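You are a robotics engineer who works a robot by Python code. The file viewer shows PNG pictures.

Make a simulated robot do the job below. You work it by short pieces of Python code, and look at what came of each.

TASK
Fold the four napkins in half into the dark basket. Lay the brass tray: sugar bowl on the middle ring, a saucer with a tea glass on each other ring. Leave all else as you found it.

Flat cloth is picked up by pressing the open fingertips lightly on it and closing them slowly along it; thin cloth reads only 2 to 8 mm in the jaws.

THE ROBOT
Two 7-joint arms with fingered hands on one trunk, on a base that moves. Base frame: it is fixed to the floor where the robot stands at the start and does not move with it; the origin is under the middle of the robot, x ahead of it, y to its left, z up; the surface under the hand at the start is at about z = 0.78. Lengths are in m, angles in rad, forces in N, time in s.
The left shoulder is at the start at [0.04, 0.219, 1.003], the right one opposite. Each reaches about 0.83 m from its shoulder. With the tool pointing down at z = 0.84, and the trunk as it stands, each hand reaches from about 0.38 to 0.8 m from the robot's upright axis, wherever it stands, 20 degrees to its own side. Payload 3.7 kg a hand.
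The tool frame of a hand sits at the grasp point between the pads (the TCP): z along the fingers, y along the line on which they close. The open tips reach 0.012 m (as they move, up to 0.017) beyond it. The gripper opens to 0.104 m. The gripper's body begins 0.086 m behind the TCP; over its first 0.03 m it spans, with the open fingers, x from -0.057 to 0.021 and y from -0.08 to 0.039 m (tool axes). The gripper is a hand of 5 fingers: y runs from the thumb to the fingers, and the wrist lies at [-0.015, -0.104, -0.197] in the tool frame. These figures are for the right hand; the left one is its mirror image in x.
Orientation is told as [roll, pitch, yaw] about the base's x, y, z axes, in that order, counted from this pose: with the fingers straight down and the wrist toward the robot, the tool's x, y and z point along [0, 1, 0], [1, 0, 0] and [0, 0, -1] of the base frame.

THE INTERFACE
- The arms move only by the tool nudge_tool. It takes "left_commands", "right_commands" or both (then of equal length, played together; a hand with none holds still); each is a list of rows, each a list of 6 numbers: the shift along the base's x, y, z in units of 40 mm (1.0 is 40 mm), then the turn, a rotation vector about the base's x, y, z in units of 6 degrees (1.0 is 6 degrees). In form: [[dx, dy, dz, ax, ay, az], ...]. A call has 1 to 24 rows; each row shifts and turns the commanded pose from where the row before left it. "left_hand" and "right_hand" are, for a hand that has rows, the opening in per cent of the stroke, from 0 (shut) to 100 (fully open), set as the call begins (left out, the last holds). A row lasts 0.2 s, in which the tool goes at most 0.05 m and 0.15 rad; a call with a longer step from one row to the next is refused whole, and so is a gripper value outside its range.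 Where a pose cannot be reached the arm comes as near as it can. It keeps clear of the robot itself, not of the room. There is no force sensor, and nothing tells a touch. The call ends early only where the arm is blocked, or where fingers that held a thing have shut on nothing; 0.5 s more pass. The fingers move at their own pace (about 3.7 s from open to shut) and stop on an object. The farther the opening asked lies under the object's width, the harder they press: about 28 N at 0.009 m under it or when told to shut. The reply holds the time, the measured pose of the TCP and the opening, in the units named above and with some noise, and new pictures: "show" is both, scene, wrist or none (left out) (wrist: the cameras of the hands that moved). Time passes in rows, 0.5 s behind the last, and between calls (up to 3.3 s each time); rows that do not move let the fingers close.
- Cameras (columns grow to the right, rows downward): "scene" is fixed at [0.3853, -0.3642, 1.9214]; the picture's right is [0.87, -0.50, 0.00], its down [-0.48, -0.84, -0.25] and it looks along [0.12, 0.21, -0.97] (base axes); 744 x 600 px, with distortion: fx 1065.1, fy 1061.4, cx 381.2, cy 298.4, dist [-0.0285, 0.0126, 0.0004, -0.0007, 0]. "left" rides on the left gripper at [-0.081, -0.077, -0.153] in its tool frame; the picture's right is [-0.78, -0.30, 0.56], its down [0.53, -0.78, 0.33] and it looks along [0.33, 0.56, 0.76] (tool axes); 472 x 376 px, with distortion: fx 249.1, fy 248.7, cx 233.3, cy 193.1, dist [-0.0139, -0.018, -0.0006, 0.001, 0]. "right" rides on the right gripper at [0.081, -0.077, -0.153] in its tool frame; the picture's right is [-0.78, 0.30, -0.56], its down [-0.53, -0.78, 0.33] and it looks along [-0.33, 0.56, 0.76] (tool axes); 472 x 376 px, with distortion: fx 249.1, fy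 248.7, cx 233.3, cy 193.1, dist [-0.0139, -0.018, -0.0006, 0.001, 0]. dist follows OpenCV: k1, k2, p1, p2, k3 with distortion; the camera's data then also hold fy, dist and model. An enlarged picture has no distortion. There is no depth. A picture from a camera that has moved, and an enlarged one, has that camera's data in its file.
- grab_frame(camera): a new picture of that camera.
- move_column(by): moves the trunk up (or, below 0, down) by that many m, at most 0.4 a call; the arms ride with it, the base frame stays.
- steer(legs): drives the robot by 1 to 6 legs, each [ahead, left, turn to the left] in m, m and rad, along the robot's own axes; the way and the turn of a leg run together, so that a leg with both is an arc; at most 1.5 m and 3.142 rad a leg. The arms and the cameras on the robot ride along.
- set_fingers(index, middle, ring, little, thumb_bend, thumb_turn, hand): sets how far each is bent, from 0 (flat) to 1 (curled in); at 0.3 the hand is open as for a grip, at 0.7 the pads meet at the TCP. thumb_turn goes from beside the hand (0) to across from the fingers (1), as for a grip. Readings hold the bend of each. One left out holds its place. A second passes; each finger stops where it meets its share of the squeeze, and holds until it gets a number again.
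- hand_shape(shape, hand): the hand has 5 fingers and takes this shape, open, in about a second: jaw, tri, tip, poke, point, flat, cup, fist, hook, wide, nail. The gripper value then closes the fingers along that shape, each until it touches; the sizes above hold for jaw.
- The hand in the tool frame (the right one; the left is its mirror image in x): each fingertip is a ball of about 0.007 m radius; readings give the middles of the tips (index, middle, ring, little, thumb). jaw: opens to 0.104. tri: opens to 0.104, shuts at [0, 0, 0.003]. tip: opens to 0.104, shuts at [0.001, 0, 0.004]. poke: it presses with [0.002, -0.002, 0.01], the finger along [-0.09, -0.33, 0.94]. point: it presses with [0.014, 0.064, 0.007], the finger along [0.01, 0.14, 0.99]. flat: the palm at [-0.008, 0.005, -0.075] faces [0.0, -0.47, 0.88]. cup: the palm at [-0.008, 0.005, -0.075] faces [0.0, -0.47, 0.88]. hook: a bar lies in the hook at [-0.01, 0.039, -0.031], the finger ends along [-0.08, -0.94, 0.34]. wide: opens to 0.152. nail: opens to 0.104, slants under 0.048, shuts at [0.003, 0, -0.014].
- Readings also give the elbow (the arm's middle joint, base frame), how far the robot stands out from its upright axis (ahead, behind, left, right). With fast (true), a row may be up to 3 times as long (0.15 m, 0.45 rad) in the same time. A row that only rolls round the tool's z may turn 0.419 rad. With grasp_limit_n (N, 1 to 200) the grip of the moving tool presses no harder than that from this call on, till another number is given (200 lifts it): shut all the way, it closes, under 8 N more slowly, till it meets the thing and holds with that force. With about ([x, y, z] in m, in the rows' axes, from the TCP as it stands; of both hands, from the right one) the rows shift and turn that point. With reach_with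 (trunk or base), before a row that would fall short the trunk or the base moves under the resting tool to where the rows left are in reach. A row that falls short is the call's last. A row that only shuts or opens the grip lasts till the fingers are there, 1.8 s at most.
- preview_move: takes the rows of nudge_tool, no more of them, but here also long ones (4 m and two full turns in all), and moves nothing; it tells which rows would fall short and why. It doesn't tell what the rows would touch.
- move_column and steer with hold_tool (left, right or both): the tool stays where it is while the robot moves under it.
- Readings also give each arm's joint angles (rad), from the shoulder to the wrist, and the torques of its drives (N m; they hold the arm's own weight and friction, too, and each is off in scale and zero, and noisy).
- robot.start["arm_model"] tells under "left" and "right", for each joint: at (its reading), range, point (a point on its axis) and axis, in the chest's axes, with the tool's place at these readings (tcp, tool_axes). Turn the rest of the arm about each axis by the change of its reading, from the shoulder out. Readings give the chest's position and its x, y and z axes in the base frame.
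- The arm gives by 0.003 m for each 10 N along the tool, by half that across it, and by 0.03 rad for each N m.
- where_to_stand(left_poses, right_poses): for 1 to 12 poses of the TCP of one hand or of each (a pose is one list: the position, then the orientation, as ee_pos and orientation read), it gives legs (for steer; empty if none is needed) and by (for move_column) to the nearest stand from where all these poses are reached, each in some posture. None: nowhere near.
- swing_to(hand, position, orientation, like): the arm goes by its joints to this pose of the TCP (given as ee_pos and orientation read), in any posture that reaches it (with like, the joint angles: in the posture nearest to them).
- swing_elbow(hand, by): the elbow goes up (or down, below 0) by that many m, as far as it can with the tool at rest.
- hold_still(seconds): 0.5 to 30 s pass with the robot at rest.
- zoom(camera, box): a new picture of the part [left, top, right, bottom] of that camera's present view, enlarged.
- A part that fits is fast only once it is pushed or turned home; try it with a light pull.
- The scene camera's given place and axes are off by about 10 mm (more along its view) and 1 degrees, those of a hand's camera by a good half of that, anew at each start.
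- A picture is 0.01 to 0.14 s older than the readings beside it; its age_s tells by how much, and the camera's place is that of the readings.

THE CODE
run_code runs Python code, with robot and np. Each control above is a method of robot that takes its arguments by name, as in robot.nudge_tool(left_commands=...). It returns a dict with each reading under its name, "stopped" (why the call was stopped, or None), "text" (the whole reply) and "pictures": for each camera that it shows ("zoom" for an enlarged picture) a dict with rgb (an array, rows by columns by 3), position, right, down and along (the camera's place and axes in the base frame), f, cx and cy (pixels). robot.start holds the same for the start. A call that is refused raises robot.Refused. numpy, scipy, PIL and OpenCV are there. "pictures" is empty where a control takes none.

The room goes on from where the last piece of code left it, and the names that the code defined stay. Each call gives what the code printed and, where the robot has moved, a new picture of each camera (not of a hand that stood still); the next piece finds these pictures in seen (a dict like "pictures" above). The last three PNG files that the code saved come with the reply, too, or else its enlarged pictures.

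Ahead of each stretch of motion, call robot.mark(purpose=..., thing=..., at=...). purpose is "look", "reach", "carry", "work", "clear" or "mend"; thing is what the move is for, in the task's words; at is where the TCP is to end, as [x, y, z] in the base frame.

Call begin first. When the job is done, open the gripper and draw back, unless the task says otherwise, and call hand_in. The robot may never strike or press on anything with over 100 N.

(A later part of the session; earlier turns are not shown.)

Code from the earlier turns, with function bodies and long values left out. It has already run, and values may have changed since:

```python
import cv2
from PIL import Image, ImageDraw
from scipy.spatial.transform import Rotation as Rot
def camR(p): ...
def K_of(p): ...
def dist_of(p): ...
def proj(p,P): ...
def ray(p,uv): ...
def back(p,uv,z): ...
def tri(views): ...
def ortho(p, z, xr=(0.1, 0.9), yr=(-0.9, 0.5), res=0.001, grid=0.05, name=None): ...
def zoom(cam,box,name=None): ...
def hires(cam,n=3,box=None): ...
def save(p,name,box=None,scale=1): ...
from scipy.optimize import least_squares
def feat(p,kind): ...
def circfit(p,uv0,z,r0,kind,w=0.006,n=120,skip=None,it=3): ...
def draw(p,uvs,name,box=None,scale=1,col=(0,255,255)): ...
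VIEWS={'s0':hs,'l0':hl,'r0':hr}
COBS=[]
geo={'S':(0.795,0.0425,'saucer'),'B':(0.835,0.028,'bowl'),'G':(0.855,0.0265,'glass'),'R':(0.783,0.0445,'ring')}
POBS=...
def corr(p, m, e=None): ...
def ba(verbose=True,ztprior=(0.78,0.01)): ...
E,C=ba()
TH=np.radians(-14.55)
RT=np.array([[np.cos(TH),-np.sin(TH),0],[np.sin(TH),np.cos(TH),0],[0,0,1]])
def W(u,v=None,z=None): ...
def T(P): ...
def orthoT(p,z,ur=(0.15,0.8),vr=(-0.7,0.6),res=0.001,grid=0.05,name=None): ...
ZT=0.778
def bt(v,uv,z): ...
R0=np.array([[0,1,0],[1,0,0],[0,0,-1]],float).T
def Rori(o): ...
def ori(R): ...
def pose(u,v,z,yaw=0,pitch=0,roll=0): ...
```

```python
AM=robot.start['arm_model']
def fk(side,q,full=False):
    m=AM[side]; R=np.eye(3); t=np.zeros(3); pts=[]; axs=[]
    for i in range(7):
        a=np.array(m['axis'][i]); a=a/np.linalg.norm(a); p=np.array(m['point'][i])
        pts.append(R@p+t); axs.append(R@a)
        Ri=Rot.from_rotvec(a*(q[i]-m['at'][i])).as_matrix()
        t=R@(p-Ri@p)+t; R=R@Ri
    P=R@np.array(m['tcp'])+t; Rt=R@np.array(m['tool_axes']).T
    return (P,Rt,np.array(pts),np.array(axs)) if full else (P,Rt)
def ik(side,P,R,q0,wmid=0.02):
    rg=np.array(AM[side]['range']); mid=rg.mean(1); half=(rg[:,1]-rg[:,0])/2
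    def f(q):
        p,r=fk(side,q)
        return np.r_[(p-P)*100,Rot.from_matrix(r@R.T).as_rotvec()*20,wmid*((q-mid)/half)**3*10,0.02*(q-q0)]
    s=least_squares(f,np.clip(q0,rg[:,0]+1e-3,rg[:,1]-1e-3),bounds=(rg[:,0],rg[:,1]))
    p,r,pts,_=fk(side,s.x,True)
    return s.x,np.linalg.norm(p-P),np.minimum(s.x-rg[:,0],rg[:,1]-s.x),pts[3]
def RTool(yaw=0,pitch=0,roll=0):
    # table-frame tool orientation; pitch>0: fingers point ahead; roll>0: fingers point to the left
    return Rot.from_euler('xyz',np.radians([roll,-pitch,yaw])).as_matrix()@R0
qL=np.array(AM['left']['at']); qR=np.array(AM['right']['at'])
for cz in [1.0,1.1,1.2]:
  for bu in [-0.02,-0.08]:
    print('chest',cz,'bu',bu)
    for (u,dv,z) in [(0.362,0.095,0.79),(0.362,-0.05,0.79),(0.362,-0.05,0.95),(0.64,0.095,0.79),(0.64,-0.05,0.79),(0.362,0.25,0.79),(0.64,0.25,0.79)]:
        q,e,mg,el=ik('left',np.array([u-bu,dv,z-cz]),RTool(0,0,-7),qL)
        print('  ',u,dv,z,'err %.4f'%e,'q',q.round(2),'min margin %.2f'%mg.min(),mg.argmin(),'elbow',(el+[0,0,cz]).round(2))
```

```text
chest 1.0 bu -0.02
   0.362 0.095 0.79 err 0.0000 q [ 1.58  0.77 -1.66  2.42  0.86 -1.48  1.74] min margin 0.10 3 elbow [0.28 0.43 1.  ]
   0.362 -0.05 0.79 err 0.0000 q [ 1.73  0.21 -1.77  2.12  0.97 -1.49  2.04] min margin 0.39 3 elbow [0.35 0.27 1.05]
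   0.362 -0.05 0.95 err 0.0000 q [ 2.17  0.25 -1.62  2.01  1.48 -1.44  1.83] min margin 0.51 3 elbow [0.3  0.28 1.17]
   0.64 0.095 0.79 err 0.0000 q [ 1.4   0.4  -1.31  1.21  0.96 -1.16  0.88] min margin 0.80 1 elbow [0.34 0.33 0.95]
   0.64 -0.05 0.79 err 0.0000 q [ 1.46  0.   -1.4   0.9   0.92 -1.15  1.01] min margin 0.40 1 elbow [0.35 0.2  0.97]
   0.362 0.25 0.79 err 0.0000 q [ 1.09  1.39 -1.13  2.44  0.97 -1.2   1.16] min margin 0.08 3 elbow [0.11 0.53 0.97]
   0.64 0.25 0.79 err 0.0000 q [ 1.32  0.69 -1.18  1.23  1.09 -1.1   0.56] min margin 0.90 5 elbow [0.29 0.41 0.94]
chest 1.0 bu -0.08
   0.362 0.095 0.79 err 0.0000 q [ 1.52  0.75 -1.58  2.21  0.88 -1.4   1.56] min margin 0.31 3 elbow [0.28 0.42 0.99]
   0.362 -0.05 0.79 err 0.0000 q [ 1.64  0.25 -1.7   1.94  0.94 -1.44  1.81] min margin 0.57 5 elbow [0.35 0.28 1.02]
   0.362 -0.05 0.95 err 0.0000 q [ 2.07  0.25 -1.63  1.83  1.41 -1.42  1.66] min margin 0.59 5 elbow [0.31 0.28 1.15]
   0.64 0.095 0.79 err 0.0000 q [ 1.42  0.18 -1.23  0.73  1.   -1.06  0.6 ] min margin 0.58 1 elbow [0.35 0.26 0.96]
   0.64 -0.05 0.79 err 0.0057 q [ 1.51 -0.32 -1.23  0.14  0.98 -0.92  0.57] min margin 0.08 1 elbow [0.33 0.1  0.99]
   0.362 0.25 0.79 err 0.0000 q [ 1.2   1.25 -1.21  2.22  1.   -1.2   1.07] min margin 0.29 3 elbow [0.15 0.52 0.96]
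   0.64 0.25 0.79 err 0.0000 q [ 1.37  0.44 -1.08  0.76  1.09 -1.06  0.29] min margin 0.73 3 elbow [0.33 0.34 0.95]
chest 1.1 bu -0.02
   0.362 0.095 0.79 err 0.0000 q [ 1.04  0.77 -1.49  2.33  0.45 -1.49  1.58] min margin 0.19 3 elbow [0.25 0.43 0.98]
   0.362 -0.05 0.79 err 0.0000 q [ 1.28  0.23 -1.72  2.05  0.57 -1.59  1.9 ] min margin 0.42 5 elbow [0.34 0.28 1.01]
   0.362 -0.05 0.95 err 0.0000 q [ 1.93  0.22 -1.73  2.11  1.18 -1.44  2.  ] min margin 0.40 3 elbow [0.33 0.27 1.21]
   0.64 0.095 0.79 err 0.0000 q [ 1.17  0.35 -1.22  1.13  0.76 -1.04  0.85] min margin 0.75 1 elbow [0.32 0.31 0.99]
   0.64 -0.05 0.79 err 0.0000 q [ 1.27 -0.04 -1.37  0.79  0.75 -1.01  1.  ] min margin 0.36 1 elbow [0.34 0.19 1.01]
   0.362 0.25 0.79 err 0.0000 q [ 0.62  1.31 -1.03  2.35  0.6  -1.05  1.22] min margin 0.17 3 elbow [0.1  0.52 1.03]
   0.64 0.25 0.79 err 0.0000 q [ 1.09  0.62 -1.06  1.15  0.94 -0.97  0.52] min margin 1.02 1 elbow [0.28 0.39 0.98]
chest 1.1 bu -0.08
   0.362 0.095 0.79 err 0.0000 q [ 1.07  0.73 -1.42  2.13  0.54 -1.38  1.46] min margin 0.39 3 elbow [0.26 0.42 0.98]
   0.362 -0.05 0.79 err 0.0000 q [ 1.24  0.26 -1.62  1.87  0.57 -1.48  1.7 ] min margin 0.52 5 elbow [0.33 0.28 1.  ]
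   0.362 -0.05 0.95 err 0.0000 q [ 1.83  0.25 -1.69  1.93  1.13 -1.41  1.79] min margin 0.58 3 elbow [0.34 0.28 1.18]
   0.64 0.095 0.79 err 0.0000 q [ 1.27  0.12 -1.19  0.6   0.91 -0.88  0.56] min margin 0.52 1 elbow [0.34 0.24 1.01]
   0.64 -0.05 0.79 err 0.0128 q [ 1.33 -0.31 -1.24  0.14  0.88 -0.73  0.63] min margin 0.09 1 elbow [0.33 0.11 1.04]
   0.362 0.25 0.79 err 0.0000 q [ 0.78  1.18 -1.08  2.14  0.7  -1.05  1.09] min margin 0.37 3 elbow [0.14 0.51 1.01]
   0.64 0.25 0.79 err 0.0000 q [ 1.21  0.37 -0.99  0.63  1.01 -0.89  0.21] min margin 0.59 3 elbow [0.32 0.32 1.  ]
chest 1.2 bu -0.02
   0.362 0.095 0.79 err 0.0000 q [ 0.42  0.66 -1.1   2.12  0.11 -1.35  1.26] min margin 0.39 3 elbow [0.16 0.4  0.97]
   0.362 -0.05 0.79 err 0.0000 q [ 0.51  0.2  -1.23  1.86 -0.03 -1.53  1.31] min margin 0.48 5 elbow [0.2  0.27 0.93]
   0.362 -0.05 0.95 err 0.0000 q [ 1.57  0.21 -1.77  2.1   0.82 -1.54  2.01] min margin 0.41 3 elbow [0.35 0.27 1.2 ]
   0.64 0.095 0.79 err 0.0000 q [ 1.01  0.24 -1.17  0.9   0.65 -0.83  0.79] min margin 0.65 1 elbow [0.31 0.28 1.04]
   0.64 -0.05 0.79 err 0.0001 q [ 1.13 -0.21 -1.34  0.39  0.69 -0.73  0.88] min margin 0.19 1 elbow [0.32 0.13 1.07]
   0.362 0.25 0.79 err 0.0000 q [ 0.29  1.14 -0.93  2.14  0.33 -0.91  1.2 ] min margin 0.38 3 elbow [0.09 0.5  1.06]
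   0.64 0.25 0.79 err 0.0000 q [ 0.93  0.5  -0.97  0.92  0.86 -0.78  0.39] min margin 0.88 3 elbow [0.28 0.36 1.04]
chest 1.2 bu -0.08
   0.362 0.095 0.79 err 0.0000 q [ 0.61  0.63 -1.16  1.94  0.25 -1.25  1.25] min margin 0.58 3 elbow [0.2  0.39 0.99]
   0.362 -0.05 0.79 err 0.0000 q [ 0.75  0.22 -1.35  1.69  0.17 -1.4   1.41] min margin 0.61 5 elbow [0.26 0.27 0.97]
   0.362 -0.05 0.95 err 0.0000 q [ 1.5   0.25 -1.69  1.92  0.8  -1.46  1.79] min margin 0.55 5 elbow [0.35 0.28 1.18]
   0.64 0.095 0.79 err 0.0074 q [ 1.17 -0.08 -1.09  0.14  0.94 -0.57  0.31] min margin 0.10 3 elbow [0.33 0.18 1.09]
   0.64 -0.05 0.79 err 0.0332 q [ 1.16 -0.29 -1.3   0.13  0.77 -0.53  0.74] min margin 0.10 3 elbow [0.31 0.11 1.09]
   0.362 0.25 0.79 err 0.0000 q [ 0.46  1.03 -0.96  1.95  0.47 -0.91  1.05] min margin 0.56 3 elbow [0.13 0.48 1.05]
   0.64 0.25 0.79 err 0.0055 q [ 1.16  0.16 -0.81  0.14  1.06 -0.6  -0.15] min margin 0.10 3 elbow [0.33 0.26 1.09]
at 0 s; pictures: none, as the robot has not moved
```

```python
LAST=dict(robot.start); LOG=[]
CMD={}
def upd(r):
    for k,v in r.items():
        if k not in('pictures',): LAST[k]=v
    return r
def meas(side,r=None):
    r=r or LAST; return np.array(r[side+'_ee_pos'],float),Rori(r[side+'_orientation'])
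def sync(*sides):
    for s in sides or('left','right'): CMD[s]=meas(s)
def tori(R):
    e=np.degrees(Rot.from_matrix(RT.T@R@R0.T).as_euler('xyz')); return np.array([e[2],-e[1],e[0]])
def base():
    b=LAST['robot x, y, heading']; return np.r_[T(np.array(b[:2])),np.degrees(b[2]-TH)]
def status(sides=('left','right')):
    print('t',LAST['time'],'stopped',LAST['stopped'],'base',base().round(4),'chest z',LAST['chest position'][2])
    for s in sides:
        P,R=meas(s); d=T(P-CMD[s][0])*1000 if s in CMD else None
        print(' ',s,T(P),'ypr',tori(R).round(1),'open',LAST[s+'_opening'],'meas-cmd mm',None if d is None else d.round(1),'\n     q',LAST[s+'_joint angles'],'tau',LAST[s+'_joint torques'],'elbow',T(LAST[s+'_elbow']).round(2))
def drive(u,v,yaw=0,**kw):
    b=base(); dth=np.radians(yaw-b[2]); h=np.radians(b[2])+dth/2
    d=np.array([u-b[0],v-b[1]]); k=1 if abs(dth)<1e-4 else (dth/2)/np.sin(dth/2)
    leg=[float(k*(d[0]*np.cos(h)+d[1]*np.sin(h))),float(k*(-d[0]*np.sin(h)+d[1]*np.cos(h))),float(dth)]
    r=upd(robot.steer(legs=[leg],**kw)); sync(); print('leg',np.round(leg,4)); return r
def mark(purpose,thing,at): robot.mark(purpose=purpose,thing=thing,at=[float(a) for a in W(*at[:3])])
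mark('reach','yellow napkin',(0.362,0.158,0.80))
r=drive(-0.04,0.22); status(); print(r['text'])
```

```text
leg [-0.0106  0.2243 -0.2539]
t 2.1 stopped None base [-0.0378  0.2216  0.0542] chest z 1.0025
  left [0.5508 0.2364 0.9339] ypr [ 0.3 -0.2 -0.1] open 0.1036 meas-cmd mm [0. 0. 0.] 
     q [1.545, 0.195, -1.086, 1.367, 0.859, -1.702, 0.962] tau [18.01, -0.96, 4.92, 1.24, -0.52, 0.44, 0.02] elbow [0.32 0.48 1.  ]
  right [ 0.4144 -0.1438  0.9747] ypr [0.2 0.2 0.5] open 0.1036 meas-cmd mm [0. 0. 0.] 
     q [-0.105, 2.08, 0.328, 1.913, 1.799, -0.998, 0.548] tau [10.01, 7.16, 5.27, -4.22, -0.41, 0.66, 0.0] elbow [ 0.04 -0.27  1.16]
time: 2.1
left_ee_pos: [0.5925, 0.0905, 0.9339]
left_orientation: [-0.001, 0.004, -0.249]
left_opening: 0.1036
left_shape: jaw
left_bend: [0.3, 0.3, 0.3, 0.3, 0.3, 0.97]
left_fingertips: [[-0.0059, 0.0588, 0.0033], [0.0106, 0.0589, 0.004], [0.0277, 0.0594, -0.0004], [0.0427, 0.0569, -0.0187], [-0.0002, -0.0583, 0.0021]]
left_joint angles: [1.545, 0.195, -1.086, 1.367, 0.859, -1.702, 0.962]
left_joint torques: [18.01, -0.96, 4.92, 1.24, -0.52, 0.44, 0.02]
left_elbow: [0.4269, 0.3879, 1.004]
right_ee_pos: [0.365, -0.2433, 0.9747]
right_orientation: [0.009, -0.004, -0.25]
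right_opening: 0.1036
right_shape: jaw
right_bend: [0.3, 0.3, 0.3, 0.3, 0.3, 0.97]
right_fingertips: [[0.0053, 0.0582, 0.0029], [-0.0108, 0.0588, 0.0044], [-0.0286, 0.059, -0.0003], [-0.043, 0.0564, -0.0193], [0.0002, -0.0589, 0.002]]
right_joint angles: [-0.105, 2.08, 0.328, 1.913, 1.799, -0.998, 0.548]
right_joint torques: [10.01, 7.16, 5.27, -4.22, -0.41, 0.66, 0.0]
right_elbow: [-0.0319, -0.2739, 1.1612]
trunk travel left (down, up): [-0.24, 0.231]
robot x, y, heading: [0.0191, 0.224, -0.253]
stands out: [0.67, 0.42, 0.34, 0.57]
chest position: [0.0192, 0.2206, 1.0025]
chest axes: [[0.968, -0.251, -0.0014], [0.251, 0.968, 0.001], [0.0011, -0.0013, 1.0]]
at 2 s; pictures: scene, right, left
```

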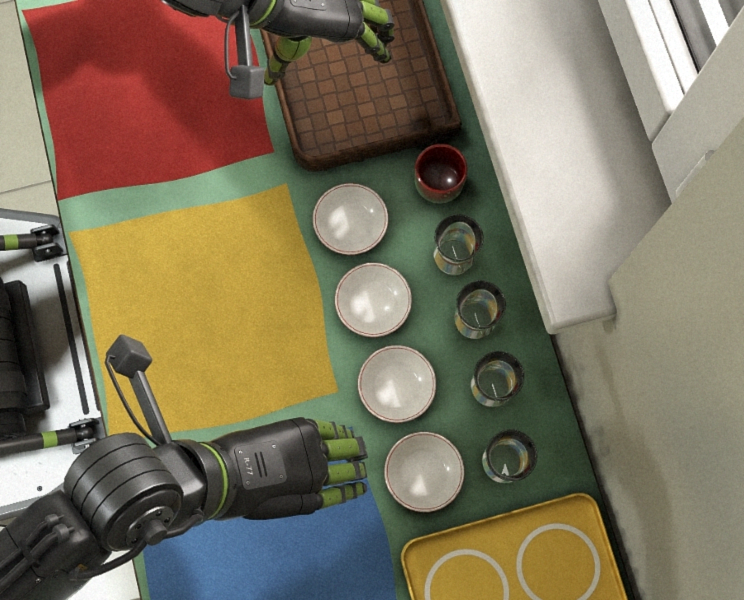

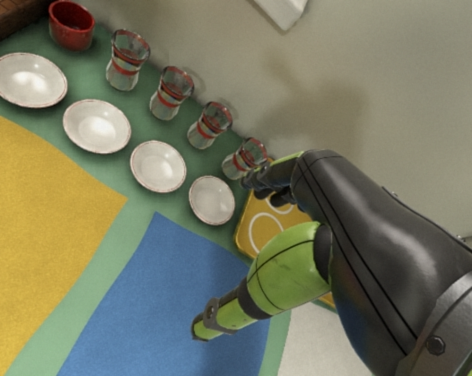

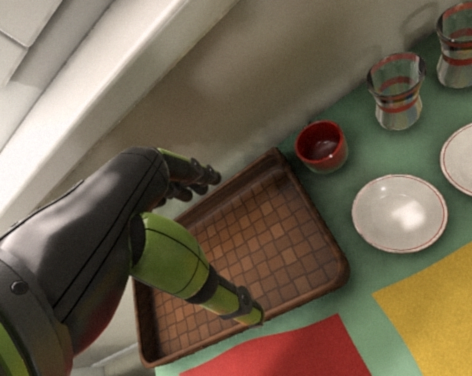

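```python
def cc(p,cam=None):
    cam=cam or p['cam']; q=corr(p,E[cam]); q['cam']=cam; return q
def addview(name,cam,circles,corners=(),n=3,p=None):
    if p is None: p=hires(cam,n if cam!='scene' else 2)
    VIEWS[name]=p; q=cc(p); U=[]
    global COBS,POBS
    COBS=[o for o in COBS if o[0]!=name]; POBS=[o for o in POBS if o[0]!=name]
    for nme in circles:
        z,r=E['zr'+nme[0]]
        try: o=circfit(q,list(E[nme])+[z],z,r,geo[nme[0]][2],w=0.006)
        except Exception as e: print(nme,'fail',e); continue
        print(name,nme,'shift mm',(T(o['c']-E[nme])*1000).round(1),'r',round(o['r'],4),o['n'])
        if o['n']>45: COBS.append((name,nme,o['uv'])); U.append(o['uv'])
    im=p['rgb'].astype(np.float32); s=im.sum(2)+10
    for nme in corners:
        uv=proj(q,list(E[nme])+[E['zt'][0]])[0]
        F=((im[...,2] if nme.startswith('blu') else im[...,0])-im[...,1])/s
        F=cv2.GaussianBlur(F,(0,0),1.0)*1000
        c=cv2.cornerSubPix(F,np.array([[uv]],np.float32),(14,14),(-1,-1),(3,50,0.01))
        c=cv2.cornerSubPix(F,c,(8,8),(-1,-1),(3,50,0.01))[0,0]
        print(name,nme,uv.round(1),c.round(1)); POBS.append((name,nme,tuple(c))); U.append(c)
    draw(p,U,'d_'+name)
addview('s1','scene',['S4','R1'])
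addview('l1','left',['S1','B','G1'],['redFR','yelFL'])
addview('r1','right',['S1','S2','S3','S4','B','G1','G2','G3'],['yelFR','bluFL'])
```

```text
s1 S4 shift mm [ 0.  -0.1] r 0.0419 114
s1 R1 shift mm [-0.  -0.1] r 0.0439 93
l1 S1 shift mm [ 1.3 -0. ] r 0.0421 120
l1 B shift mm [ 1.3 -0.1] r 0.0261 104
l1 G1 shift mm [ 2.5 -0. ] r 0.0246 74
l1 redFR [1025.5  943.9] [1022.2  941.4]
l1 yelFL [1120.3  887. ] [1117.6  887.2]
r1 S1 shift mm [ 0.8 -0.8] r 0.0422 101
r1 S2 shift mm [ 0.6 -1. ] r 0.0422 120
r1 S3 shift mm [ 0.4 -1. ] r 0.042 120
r1 S4 shift mm [ 0.4 -1.4] r 0.042 120
r1 B shift mm [ 1.5 -0.6] r 0.0259 106
r1 G1 shift mm [ 1.6 -1. ] r 0.0246 78
r1 G2 shift mm [-0.3 -0.9] r 0.0257 88
r1 G3 shift mm [ 1.1 -1.4] r 0.0246 86
r1 yelFR [421.9 611.6] [422.9 612.3]
r1 bluFL [500.1 646.6] [500.9 647.3]
at 2 s; pictures: d_s1.png, d_l1.png, d_r1.png
```

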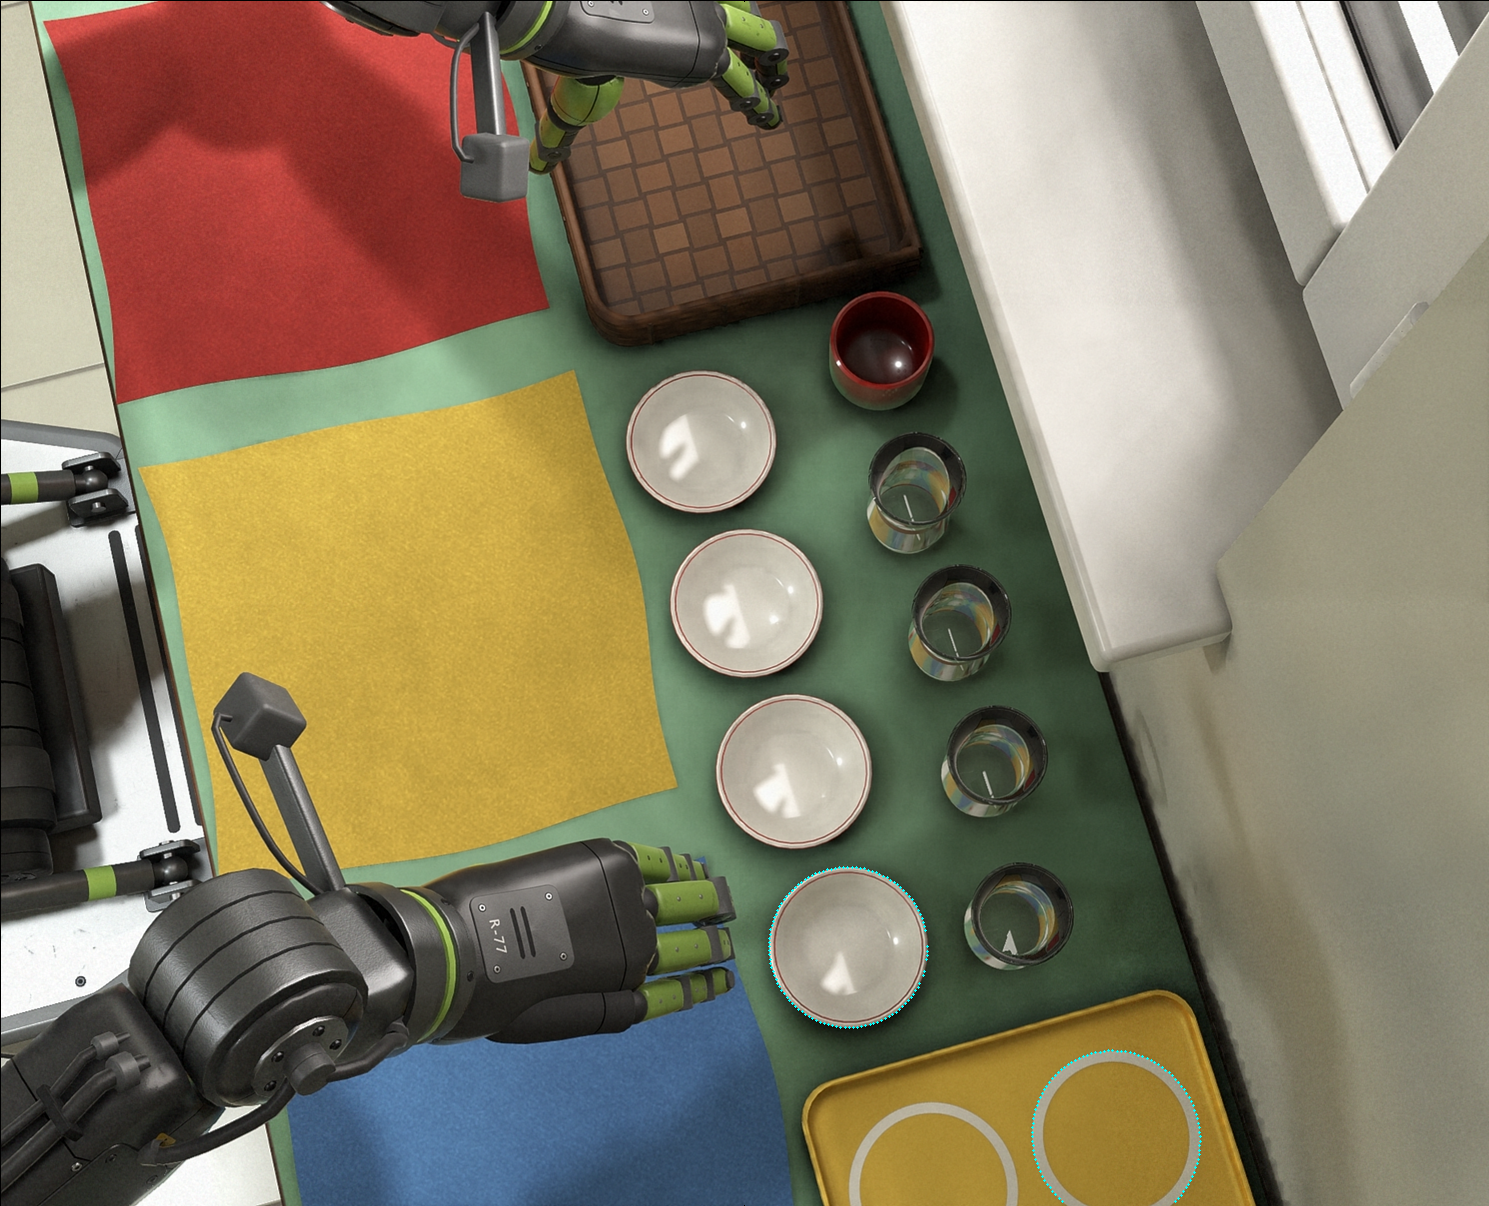

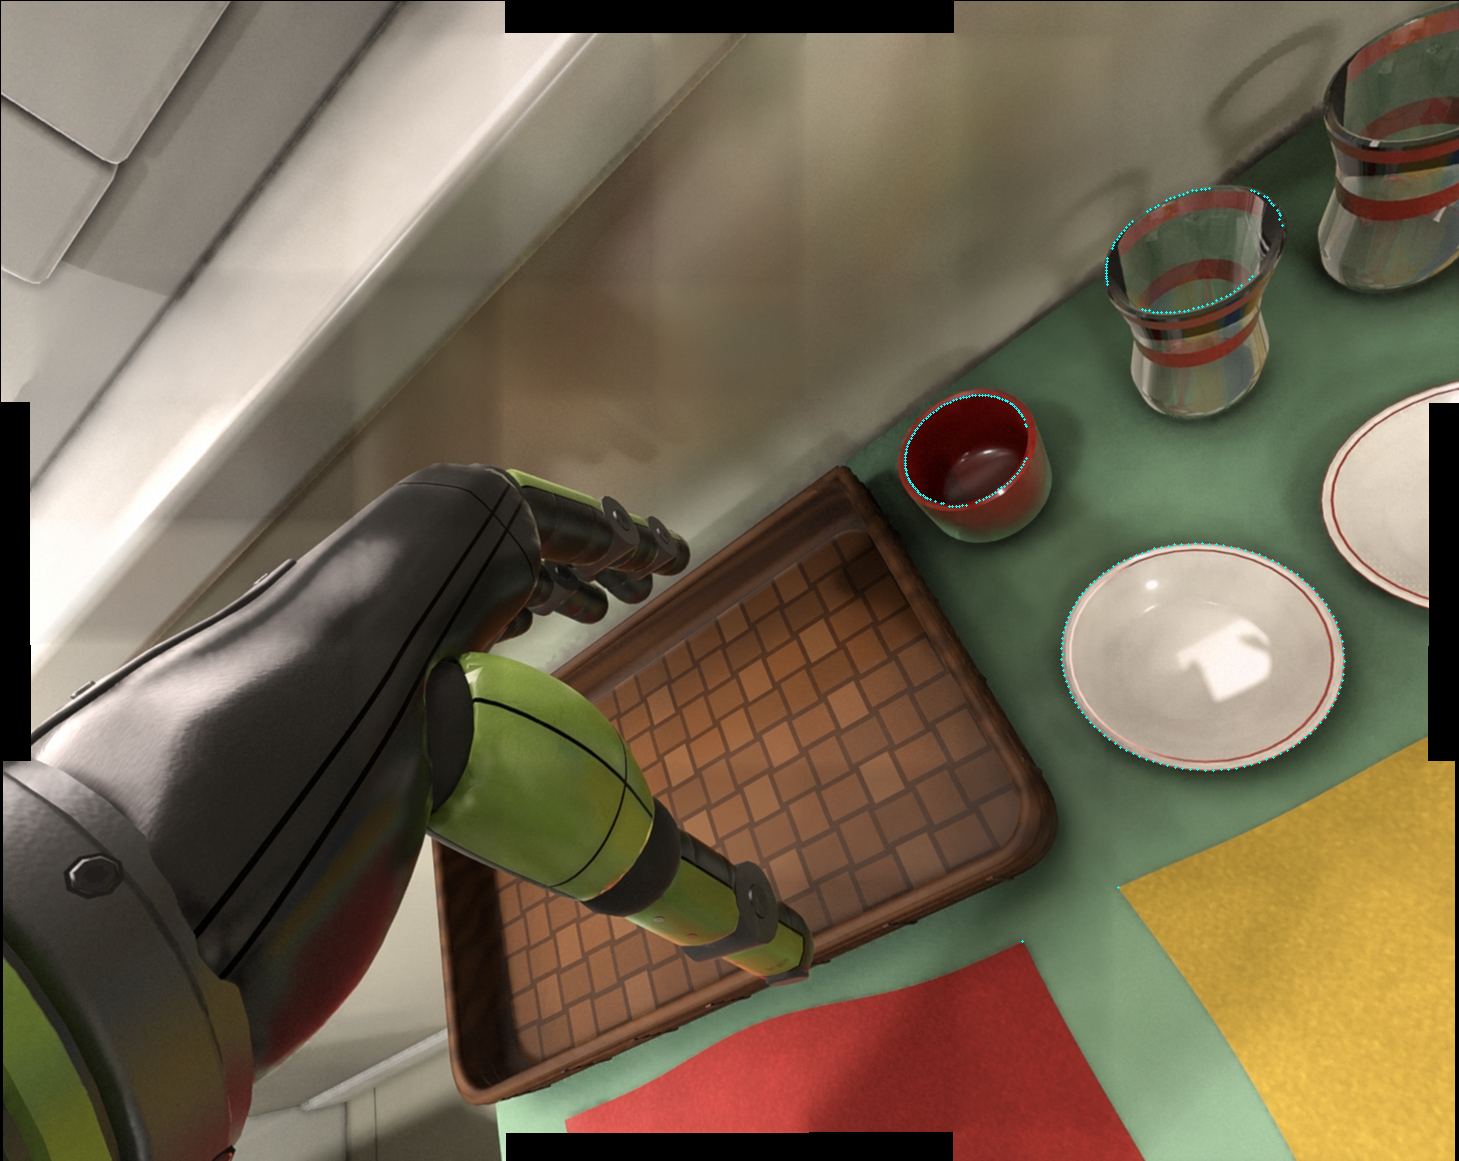

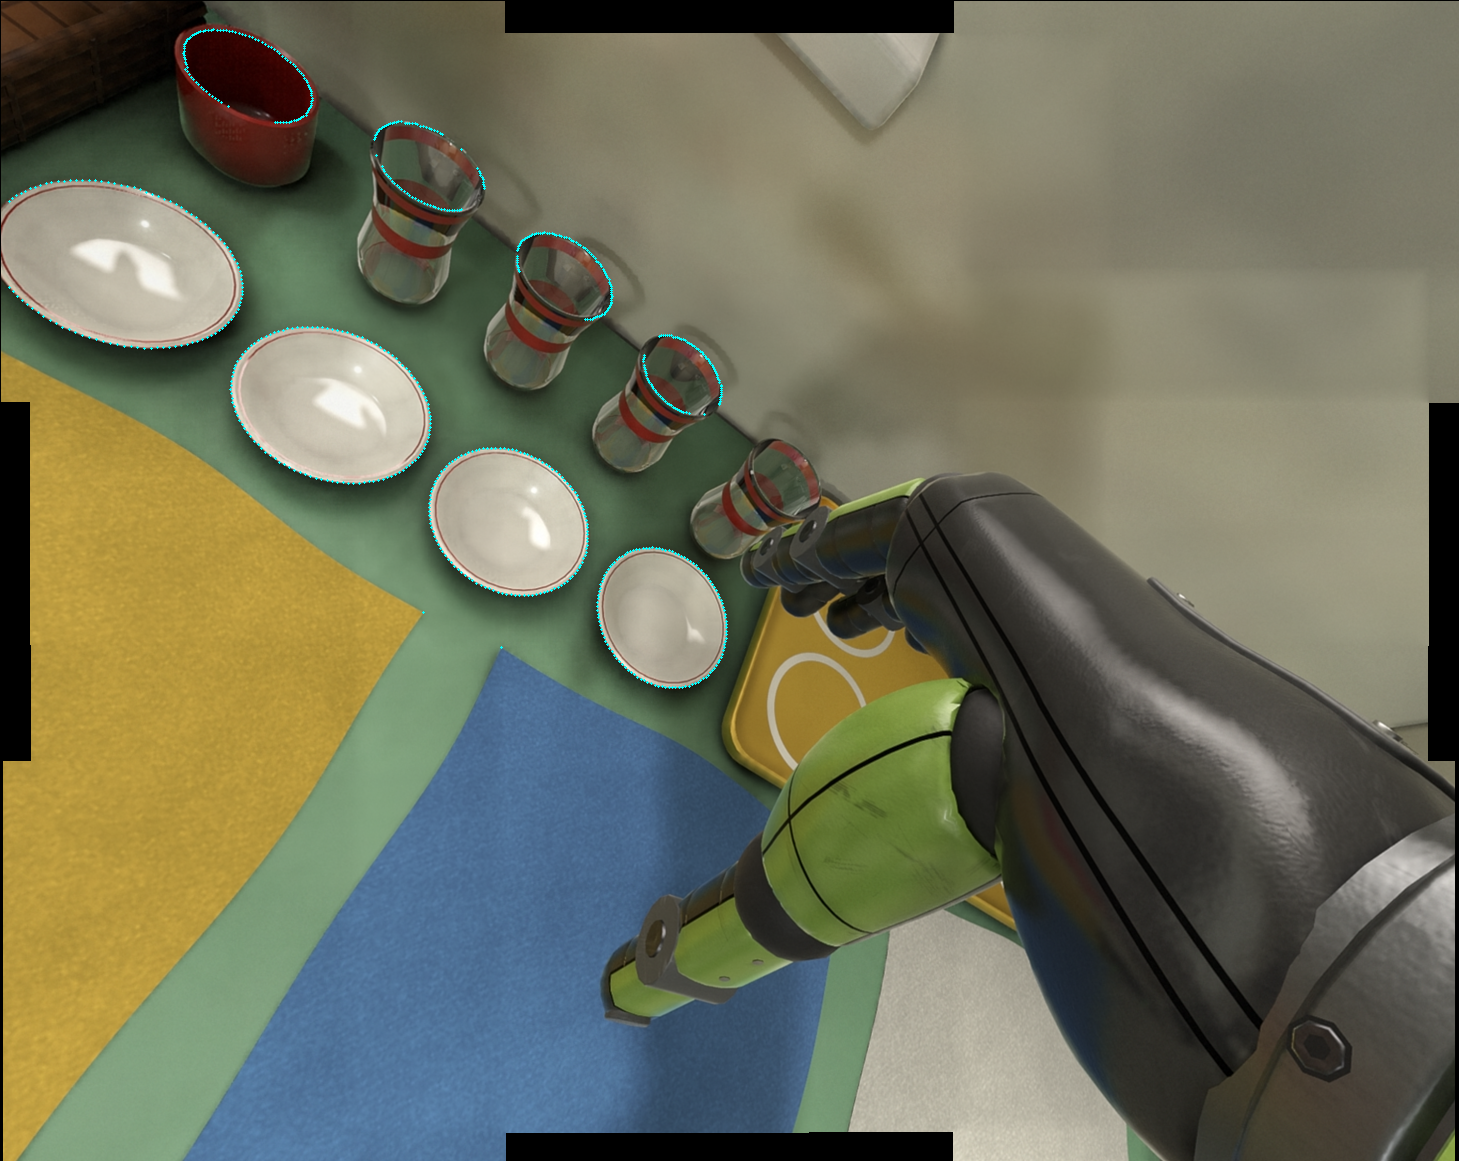

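```python
E,C=ba()
ZT=E['zt'][0]
for n,v in {'basketFR':[(C['s0'],(917,248)),(C['l0'],(785,538)),(C['l1'],(842,467))],'sill':[(C['s0'],(1100,672)),(C['r0'],(704,108)),(C['r1'],(874,130))]}.items():
    X,r=tri(v); print(n,T(X),r)
a=[orthoT(C[v],0.812,ur=(0.46,0.74),vr=(0.1,0.58),res=0.0006,grid=0.02) for v in['s1','l0','l1']]
Image.fromarray(np.vstack(a)).save('b_rim.png')
a=[orthoT(C[v],0.783,ur=(0.46,0.74),vr=(0.1,0.58),res=0.0006,grid=0.02) for v in['s1','l0','l1']]
Image.fromarray(np.vstack(a)).save('b_floor.png')
# floor height by photo-consistency
for z in np.arange(0.776,0.792,0.001):
    g=[cv2.cvtColor(orthoT(C[v],z,ur=(0.57,0.67),vr=(0.22,0.28),res=0.0005,grid=0),cv2.COLOR_RGB2GRAY).astype(float) for v in['s1','l0','l1']]
    g=[x-cv2.GaussianBlur(x,(0,0),6) for x in g]
    print(round(z,3),[round(np.corrcoef(g[i].ravel(),g[j].ravel())[0,1],2) for i,j in[(0,1),(0,2),(1,2)]])
```

```text
cost 34.997746799701986 1329
scene [-0.0011 -0.0027  0.0024 -0.0011  0.0116 -0.0024] +- [0.005  0.0044 0.0098 0.0034 0.0044 0.0054]
left [ 0.0031  0.002  -0.0058 -0.0002  0.0051  0.0063] +- [0.0032 0.0031 0.0037 0.0051 0.0052 0.0052]
right [-0.0001 -0.0042  0.0026 -0.0084 -0.0051 -0.0118] +- [0.0031 0.0035 0.0036 0.0042 0.0034 0.0047]
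vl0 [-0.0006 -0.0003  0.0006  0.0005  0.0018 -0.0017] +- [0.0016 0.0016 0.0015 0.0034 0.0036 0.0031]
vr0 [ 0.0003 -0.0002 -0.0001 -0.0001  0.0022  0.0013] +- [0.0016 0.0016 0.0014 0.0029 0.0033 0.0029]
vl1 [-0.0006 -0.0002 -0.0005 -0.0007 -0.0001 -0.0003] +- [0.0016 0.0017 0.0015 0.0036 0.0036 0.0032]
vr1 [ 0.0008  0.0004  0.0001 -0.0006  0.0018  0.0002] +- [0.0016 0.0016 0.0014 0.0029 0.0032 0.0029]
zrS [0.7956 0.0417] +- [0.0049 0.0005]
zrB [0.8218 0.0258] +- [0.0048 0.0003]
zrG [0.8583 0.025 ] +- [0.0045 0.0003]
zrR [0.7825 0.0438] +- [0.0051 0.0005]
zt [0.7786] +- [0.0051]
S1 [ 0.5556 -0.0237] +- [0.0035 0.0032]
S2 [ 0.5315 -0.1169] +- [0.0034 0.003 ]
S3 [ 0.5073 -0.2101] +- [0.0034 0.0031]
S4 [ 0.4853 -0.3052] +- [0.0035 0.0036]
B [ 0.6672 -0.0303] +- [0.004  0.0033]
G1 [ 0.6346 -0.1165] +- [0.0037 0.0031]
G2 [ 0.6171 -0.1902] +- [0.0037 0.0032]
G3 [ 0.5944 -0.2631] +- [0.0036 0.0034]
G4 [ 0.5627 -0.3375] +- [0.0036 0.0038]
R1 [ 0.5577 -0.4584] +- [0.0039 0.0048]
R2 [ 0.4616 -0.4335] +- [0.0037 0.0045]
R4 [ 0.504  -0.6664] +- [0.0045 0.0068]
R5 [ 0.4079 -0.6415] +- [0.0044 0.0065]
redFR [0.5219 0.0941] +- [0.0036 0.0039]
yelFL [0.5165 0.0538] +- [0.0035 0.0036]
yelFR [ 0.4498 -0.1843] +- [0.0034 0.003 ]
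bluFL [ 0.4444 -0.2248] +- [0.0034 0.0032]
basketFR [0.6885 0.1868 0.8158] [np.float64(0.0013035752310151096), np.float64(0.0011061169176230772), np.float64(0.0003874980937455126)]
sill [ 0.6729 -0.1013  0.9991] [np.float64(0.00018520628859327175), np.float64(0.00023522332785156342), np.float64(0.0001134272625573058)]
0.776 [np.float64(0.19), np.float64(0.07), np.float64(0.21)]
0.777 [np.float64(0.3), np.float64(0.2), np.float64(0.3)]
0.778 [np.float64(0.45), np.float64(0.34), np.float64(0.41)]
0.779 [np.float64(0.59), np.float64(0.5), np.float64(0.53)]
0.78 [np.float64(0.72), np.float64(0.65), np.float64(0.64)]
0.781 [np.float64(0.83), np.float64(0.79), np.float64(0.75)]
0.782 [np.float64(0.91), np.float64(0.86), np.float64(0.83)]
0.783 [np.float64(0.94), np.float64(0.85), np.float64(0.88)]
0.784 [np.float64(0.92), np.float64(0.77), np.float64(0.87)]
0.785 [np.float64(0.85), np.float64(0.65), np.float64(0.81)]
0.786 [np.float64(0.73), np.float64(0.54), np.float64(0.7)]
0.787 [np.float64(0.59), np.float64(0.43), np.float64(0.55)]
0.788 [np.float64(0.45), np.float64(0.33), np.float64(0.39)]
0.789 [np.float64(0.3), np.float64(0.26), np.float64(0.23)]
0.79 [np.float64(0.17), np.float64(0.21), np.float64(0.08)]
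0.791 [np.float64(0.05), np.float64(0.19), np.float64(-0.05)]
0.792 [np.float64(-0.05), np.float64(0.17), np.float64(-0.15)]
at 2 s; pictures: b_rim.png, b_floor.png
```

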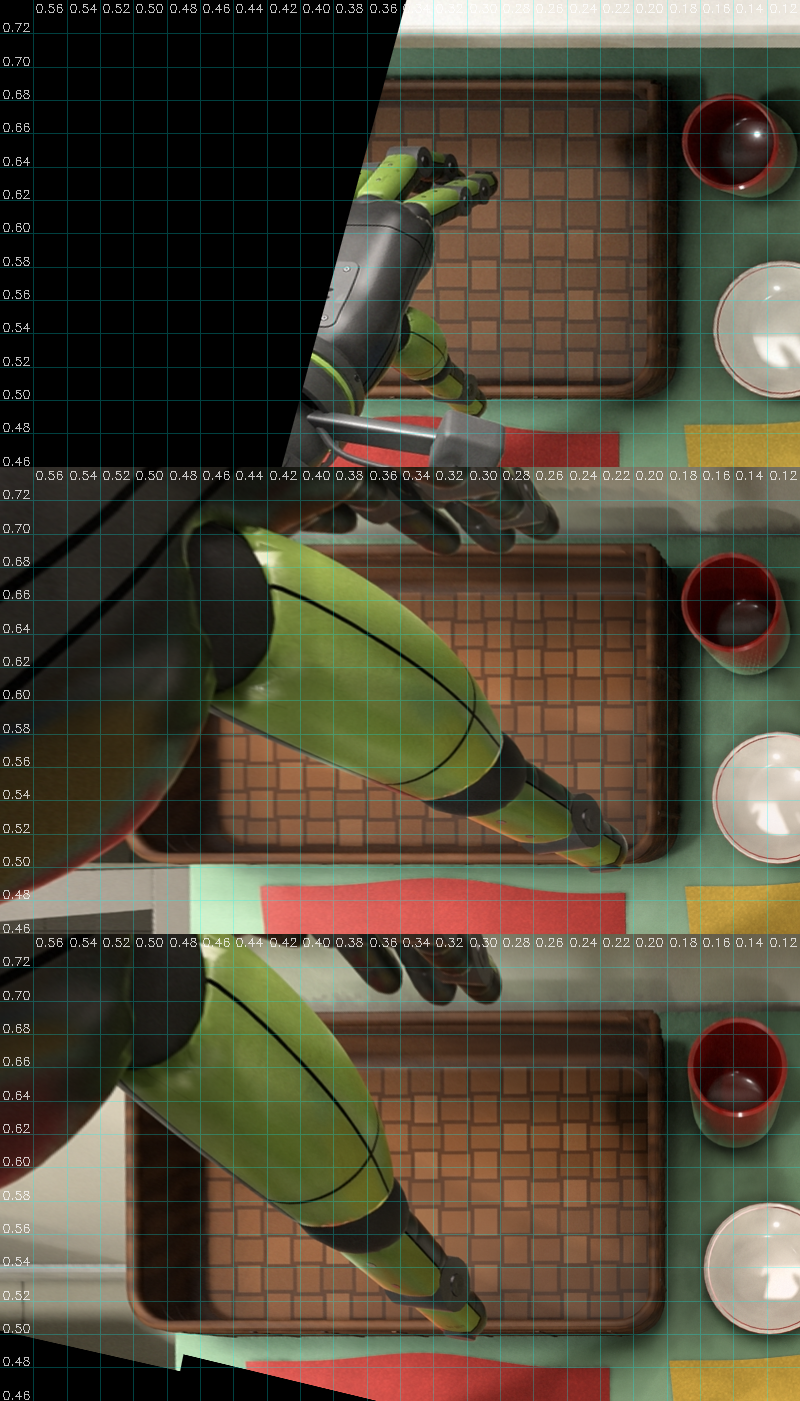

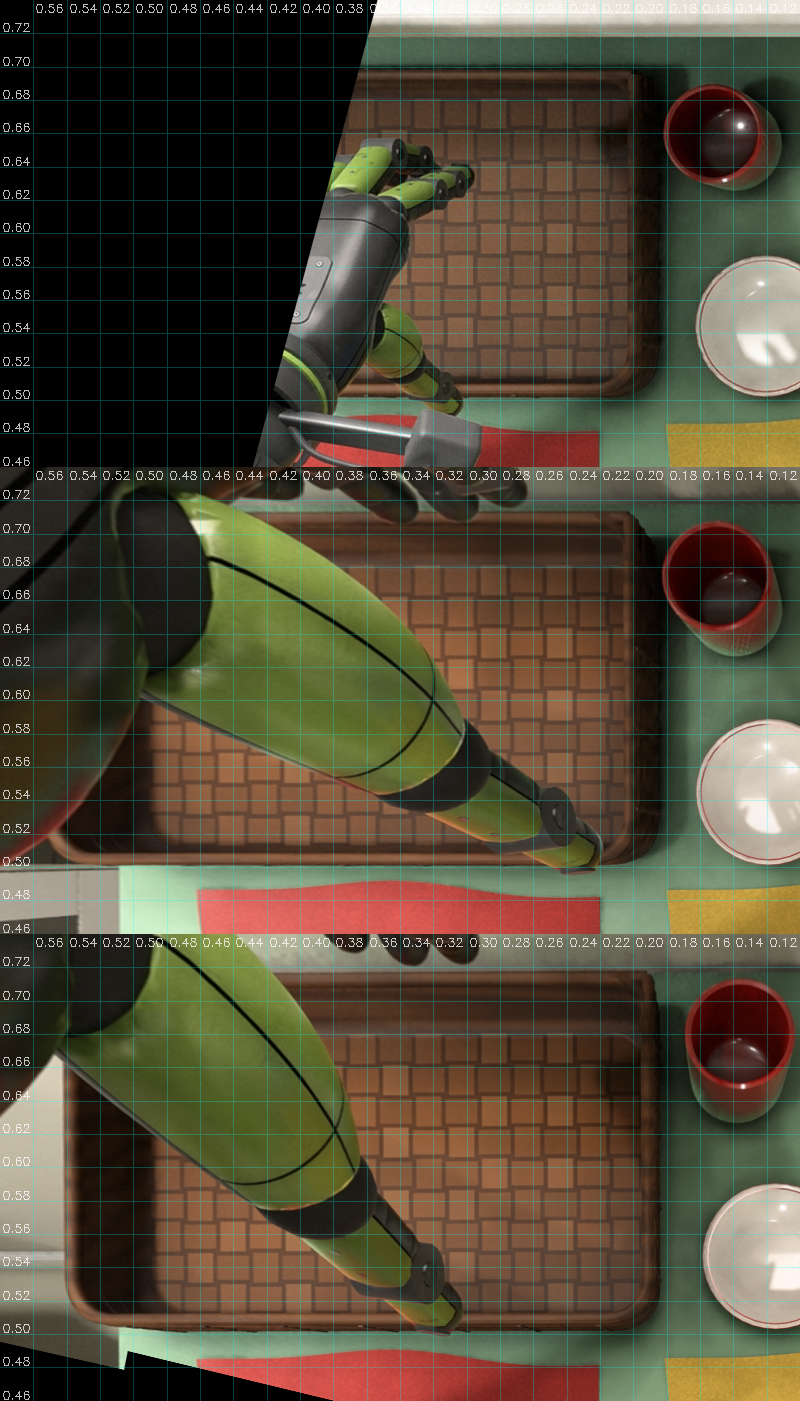

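```python
from scipy.interpolate import BSpline
def cmask(im,col):
    im=im.astype(np.float32); R,G,B=im[...,0],im[...,1],im[...,2]; s=R+G+B+1
    if col=='yellow': return (R>G*1.05)&(B<G*0.62)&(G>R*0.62)&(s>120)
    if col=='red': return (R>G*1.9)&(R>B*1.9)&(s>90)&(B>0.7*G)
    if col=='blue': return (B>G*1.15)&(B>R*1.4)&(s>90)
im=orthoT(C['s0'],ZT,ur=(0.2,0.52),vr=(-0.1,0.22),res=0.0005,grid=0); m=cv2.morphologyEx(cmask(im,'yellow').astype(np.uint8),cv2.MORPH_OPEN,np.ones((3,3)))
ii,jj=np.nonzero(m); print('yellow centroid',0.52-ii.mean()*0.0005,0.22-jj.mean()*0.0005,'side',np.sqrt(m.sum())*0.0005)
print('corners',bt('s0',[(576,370),(677,787),(221,895),(139,467)],ZT)[:,:2].mean(0), bt('s1',[(549,308),(117,404),(44,21)],ZT), bt('s0',[(706,857),(245,967)],ZT))
def curw(side):
    P,R=CMD[side]; return np.r_[T(P),tori(R)]
def spline(ctrl,n=400):
    c=np.array(ctrl,float); k=min(2,len(c)-1); m=len(c)
    t=np.r_[[0]*k,np.linspace(0,1,m-k+1),[1]*k]
    return BSpline(t,c,k)(np.linspace(0,1,n))
def plan(ctrls,speed=0.16,acc=0.35,rs=25,vend=None,nrows=None):
    # ctrls: {side: control points (u,v,z,yaw,pitch,roll)} without the start; returns {side: poses per row}
    cur={s:spline([curw(s)]+[np.r_[c,curw(s)[len(c):]] for c in cs]) for s,cs in ctrls.items()}
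    ds=np.max([np.maximum(np.linalg.norm(np.diff(c[:,:3],axis=0),axis=1),np.linalg.norm(np.diff(c[:,3:],axis=0),axis=1)*speed/rs) for c in cur.values()],0)+1e-9
    s=np.r_[0,np.cumsum(ds)]; sm=(s[1:]+s[:-1])/2
    v=np.minimum(speed,np.minimum(np.sqrt(2*acc*sm),np.sqrt(2*acc*(s[-1]-sm))))
    if vend: v=np.minimum(v,np.sqrt(vend[0]**2+2*acc*np.maximum(0,s[-1]-sm-vend[1])))
    t=np.r_[0,np.cumsum(ds/v)]; N=nrows or max(1,int(np.ceil(t[-1]/0.2)))
    x=np.interp(np.linspace(0,t[-1],N+1)[1:],t,np.arange(len(t)))
    return {k:np.array([np.interp(x,np.arange(len(t)),c[:,j]) for j in range(6)]).T for k,c in cur.items()}
def torows(side,ws,start=None):
    P,R=start or CMD[side]; rows=[]
    for w in ws:
        P2=W(w[:3]); R2=RT@RTool(*w[3:6])
        rows.append([float(a) for a in np.r_[(P2-P)/0.04,Rot.from_matrix(R2@R.T).as_rotvec()/np.radians(6)]]); P,R=P2,R2
    return rows,(P,R)
def preview(pl):
    n=len(next(iter(pl.values()))); k=int(np.ceil(n/24))
    ix=list(range(n-1,-1,-k))[::-1]
    r=robot.preview_move(**{s+'_commands':torows(s,w[ix])[0] for s,w in pl.items()}); print('preview rows',n,':',r['text']); return r
def run(pl,hand=None,**kw):
    n=len(next(iter(pl.values()))); k=int(np.ceil(n/24)); cuts=np.linspace(0,n,k+1).round().astype(int)
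    for a,b in zip(cuts[:-1],cuts[1:]):
        args=dict(kw); ends={}
        for s,w in pl.items():
            args[s+'_commands'],ends[s]=torows(s,w[a:b])
            if hand is not None and a==0:
                h=hand.get(s) if isinstance(hand,dict) else hand
                if h is not None: args[s+'_hand']=float(h)
        r=upd(robot.nudge_tool(**args)); LOG.append({k:v for k,v in r.items() if k!='pictures'})
        CMD.update(ends)
        if r['stopped']:
            print('STOPPED',r['text']); return r
    return r
HS,HY,HR=0.095,4,5
def pair(*pts):
    # pts: (u,vc,z[,pitch[,half spacing]])
    L=[];Rr=[]
    for p in pts:
        u,vc,z=p[:3]; pit=p[3] if len(p)>3 else 0; hs_=p[4] if len(p)>4 else HS
        L.append((u,vc+hs_,z,-HY,pit,-HR)); Rr.append((u,vc-hs_,z,HY,pit,HR))
    return {'left':L,'right':Rr}
pl=plan(pair((0.375,0.062,0.92,0,0.115),(0.361,0.062,0.825)))
print(pl['left'].round(3)); print(pl['right'].round(3)); preview(pl);
```

```text
yellow centroid 0.36257321752975036 0.05914651058357656 side 0.24746464393929085
corners [0.3591 0.062 ] [[0.4814 0.2224 0.7786]
 [0.2315 0.2295 0.7786]
 [0.2362 0.4771 0.7786]] [[ 0.4868 -0.1063  0.7786]
 [ 0.236  -0.0984  0.7786]]
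[[ 0.543  0.234  0.933  0.088 -0.219 -0.282]
 [ 0.522  0.227  0.931 -0.417 -0.192 -0.866]
 [ 0.493  0.216  0.926 -1.123 -0.154 -1.681]
 [ 0.464  0.206  0.919 -1.815 -0.117 -2.479]
 [ 0.435  0.195  0.91  -2.474 -0.082 -3.239]
 [ 0.409  0.184  0.896 -3.075 -0.05  -3.932]
 [ 0.386  0.174  0.877 -3.574 -0.023 -4.508]
 [ 0.369  0.164  0.852 -3.899 -0.005 -4.883]
 [ 0.362  0.159  0.833 -3.993 -0.    -4.992]
 [ 0.361  0.157  0.825 -4.     0.    -5.   ]]
[[ 0.413 -0.14   0.972  0.398  0.219  0.72 ]
 [ 0.408 -0.129  0.965  0.843  0.192  1.249]
 [ 0.401 -0.113  0.954  1.466  0.154  1.988]
 [ 0.394 -0.098  0.94   2.075  0.117  2.713]
 [ 0.387 -0.082  0.924  2.655  0.082  3.402]
 [ 0.38  -0.067  0.905  3.185  0.05   4.031]
 [ 0.372 -0.053  0.881  3.625  0.023  4.554]
 [ 0.366 -0.041  0.853  3.911  0.005  4.894]
 [ 0.362 -0.035  0.833  3.994  0.     4.992]
 [ 0.361 -0.033  0.825  4.     0.     5.   ]]
preview rows 10 : every row is in reach
left fingertips at the last pose, as now bent (base frame): [[0.441, 0.038, 0.824], [0.447, 0.053, 0.822], [0.454, 0.069, 0.824], [0.456, 0.086, 0.842], [0.332, 0.081, 0.824]]
right fingertips at the last pose, as now bent (base frame): [[0.398, -0.127, 0.824], [0.396, -0.143, 0.821], [0.393, -0.16, 0.824], [0.388, -0.176, 0.842], [0.282, -0.111, 0.824]]
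at 2 s; pictures: scene
```

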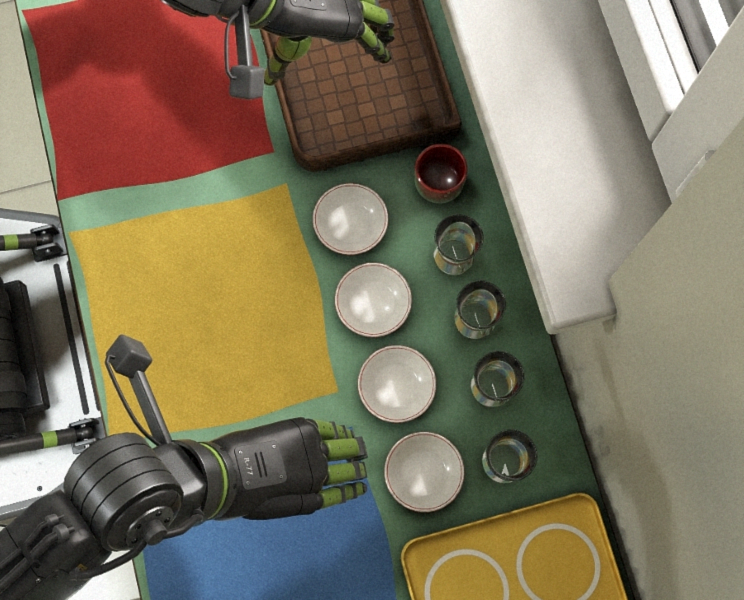

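```python
mark('reach','yellow napkin',(0.361,0.155,0.797))
pl=plan(pair((0.375,0.060,0.92,0,0.115),(0.361,0.060,0.825)))
r=run(pl,hand=50); status()
print(LAST['left_fingertips'],LAST['right_fingertips'],LAST['left_bend'])
```

```text
t 5.3 stopped None base [-0.0378  0.2217  0.0542] chest z 1.0026
  left [0.3609 0.1554 0.8264] ypr [-4.   0.1 -4.8] open 0.0519 meas-cmd mm [-0.1  0.4  1.4] 
     q [1.543, 0.201, -1.48, 2.042, 0.929, -1.695, 1.728] tau [14.65, 0.11, 5.57, 0.59, -0.6, -0.09, -0.05] elbow [0.32 0.48 1.  ]
  right [ 0.3605 -0.0349  0.826 ] ypr [ 3.8 -0.   5.1] open 0.0517 meas-cmd mm [-0.5  0.1  1. ] 
     q [-0.398, 2.077, 0.283, 2.372, 1.141, -0.735, 1.293] tau [10.98, 5.79, 5.07, -1.54, -0.5, 0.35, 0.04] elbow [ 0.08 -0.27  1.14]
[[-0.0058, 0.033, 0.0038], [0.0113, 0.033, 0.004], [0.027, 0.0343, -0.0001], [0.0424, 0.0356, -0.0131], [-0.0003, -0.0343, 0.0022]] [[0.0058, 0.0333, 0.0038], [-0.0111, 0.0323, 0.0039], [-0.0271, 0.0343, 0.0007], [-0.0415, 0.0362, -0.0122], [0.0003, -0.0337, 0.0031]] [0.5, 0.5, 0.5, 0.5, 0.5, 1.0]
at 5 s; pictures: scene, right, left
```

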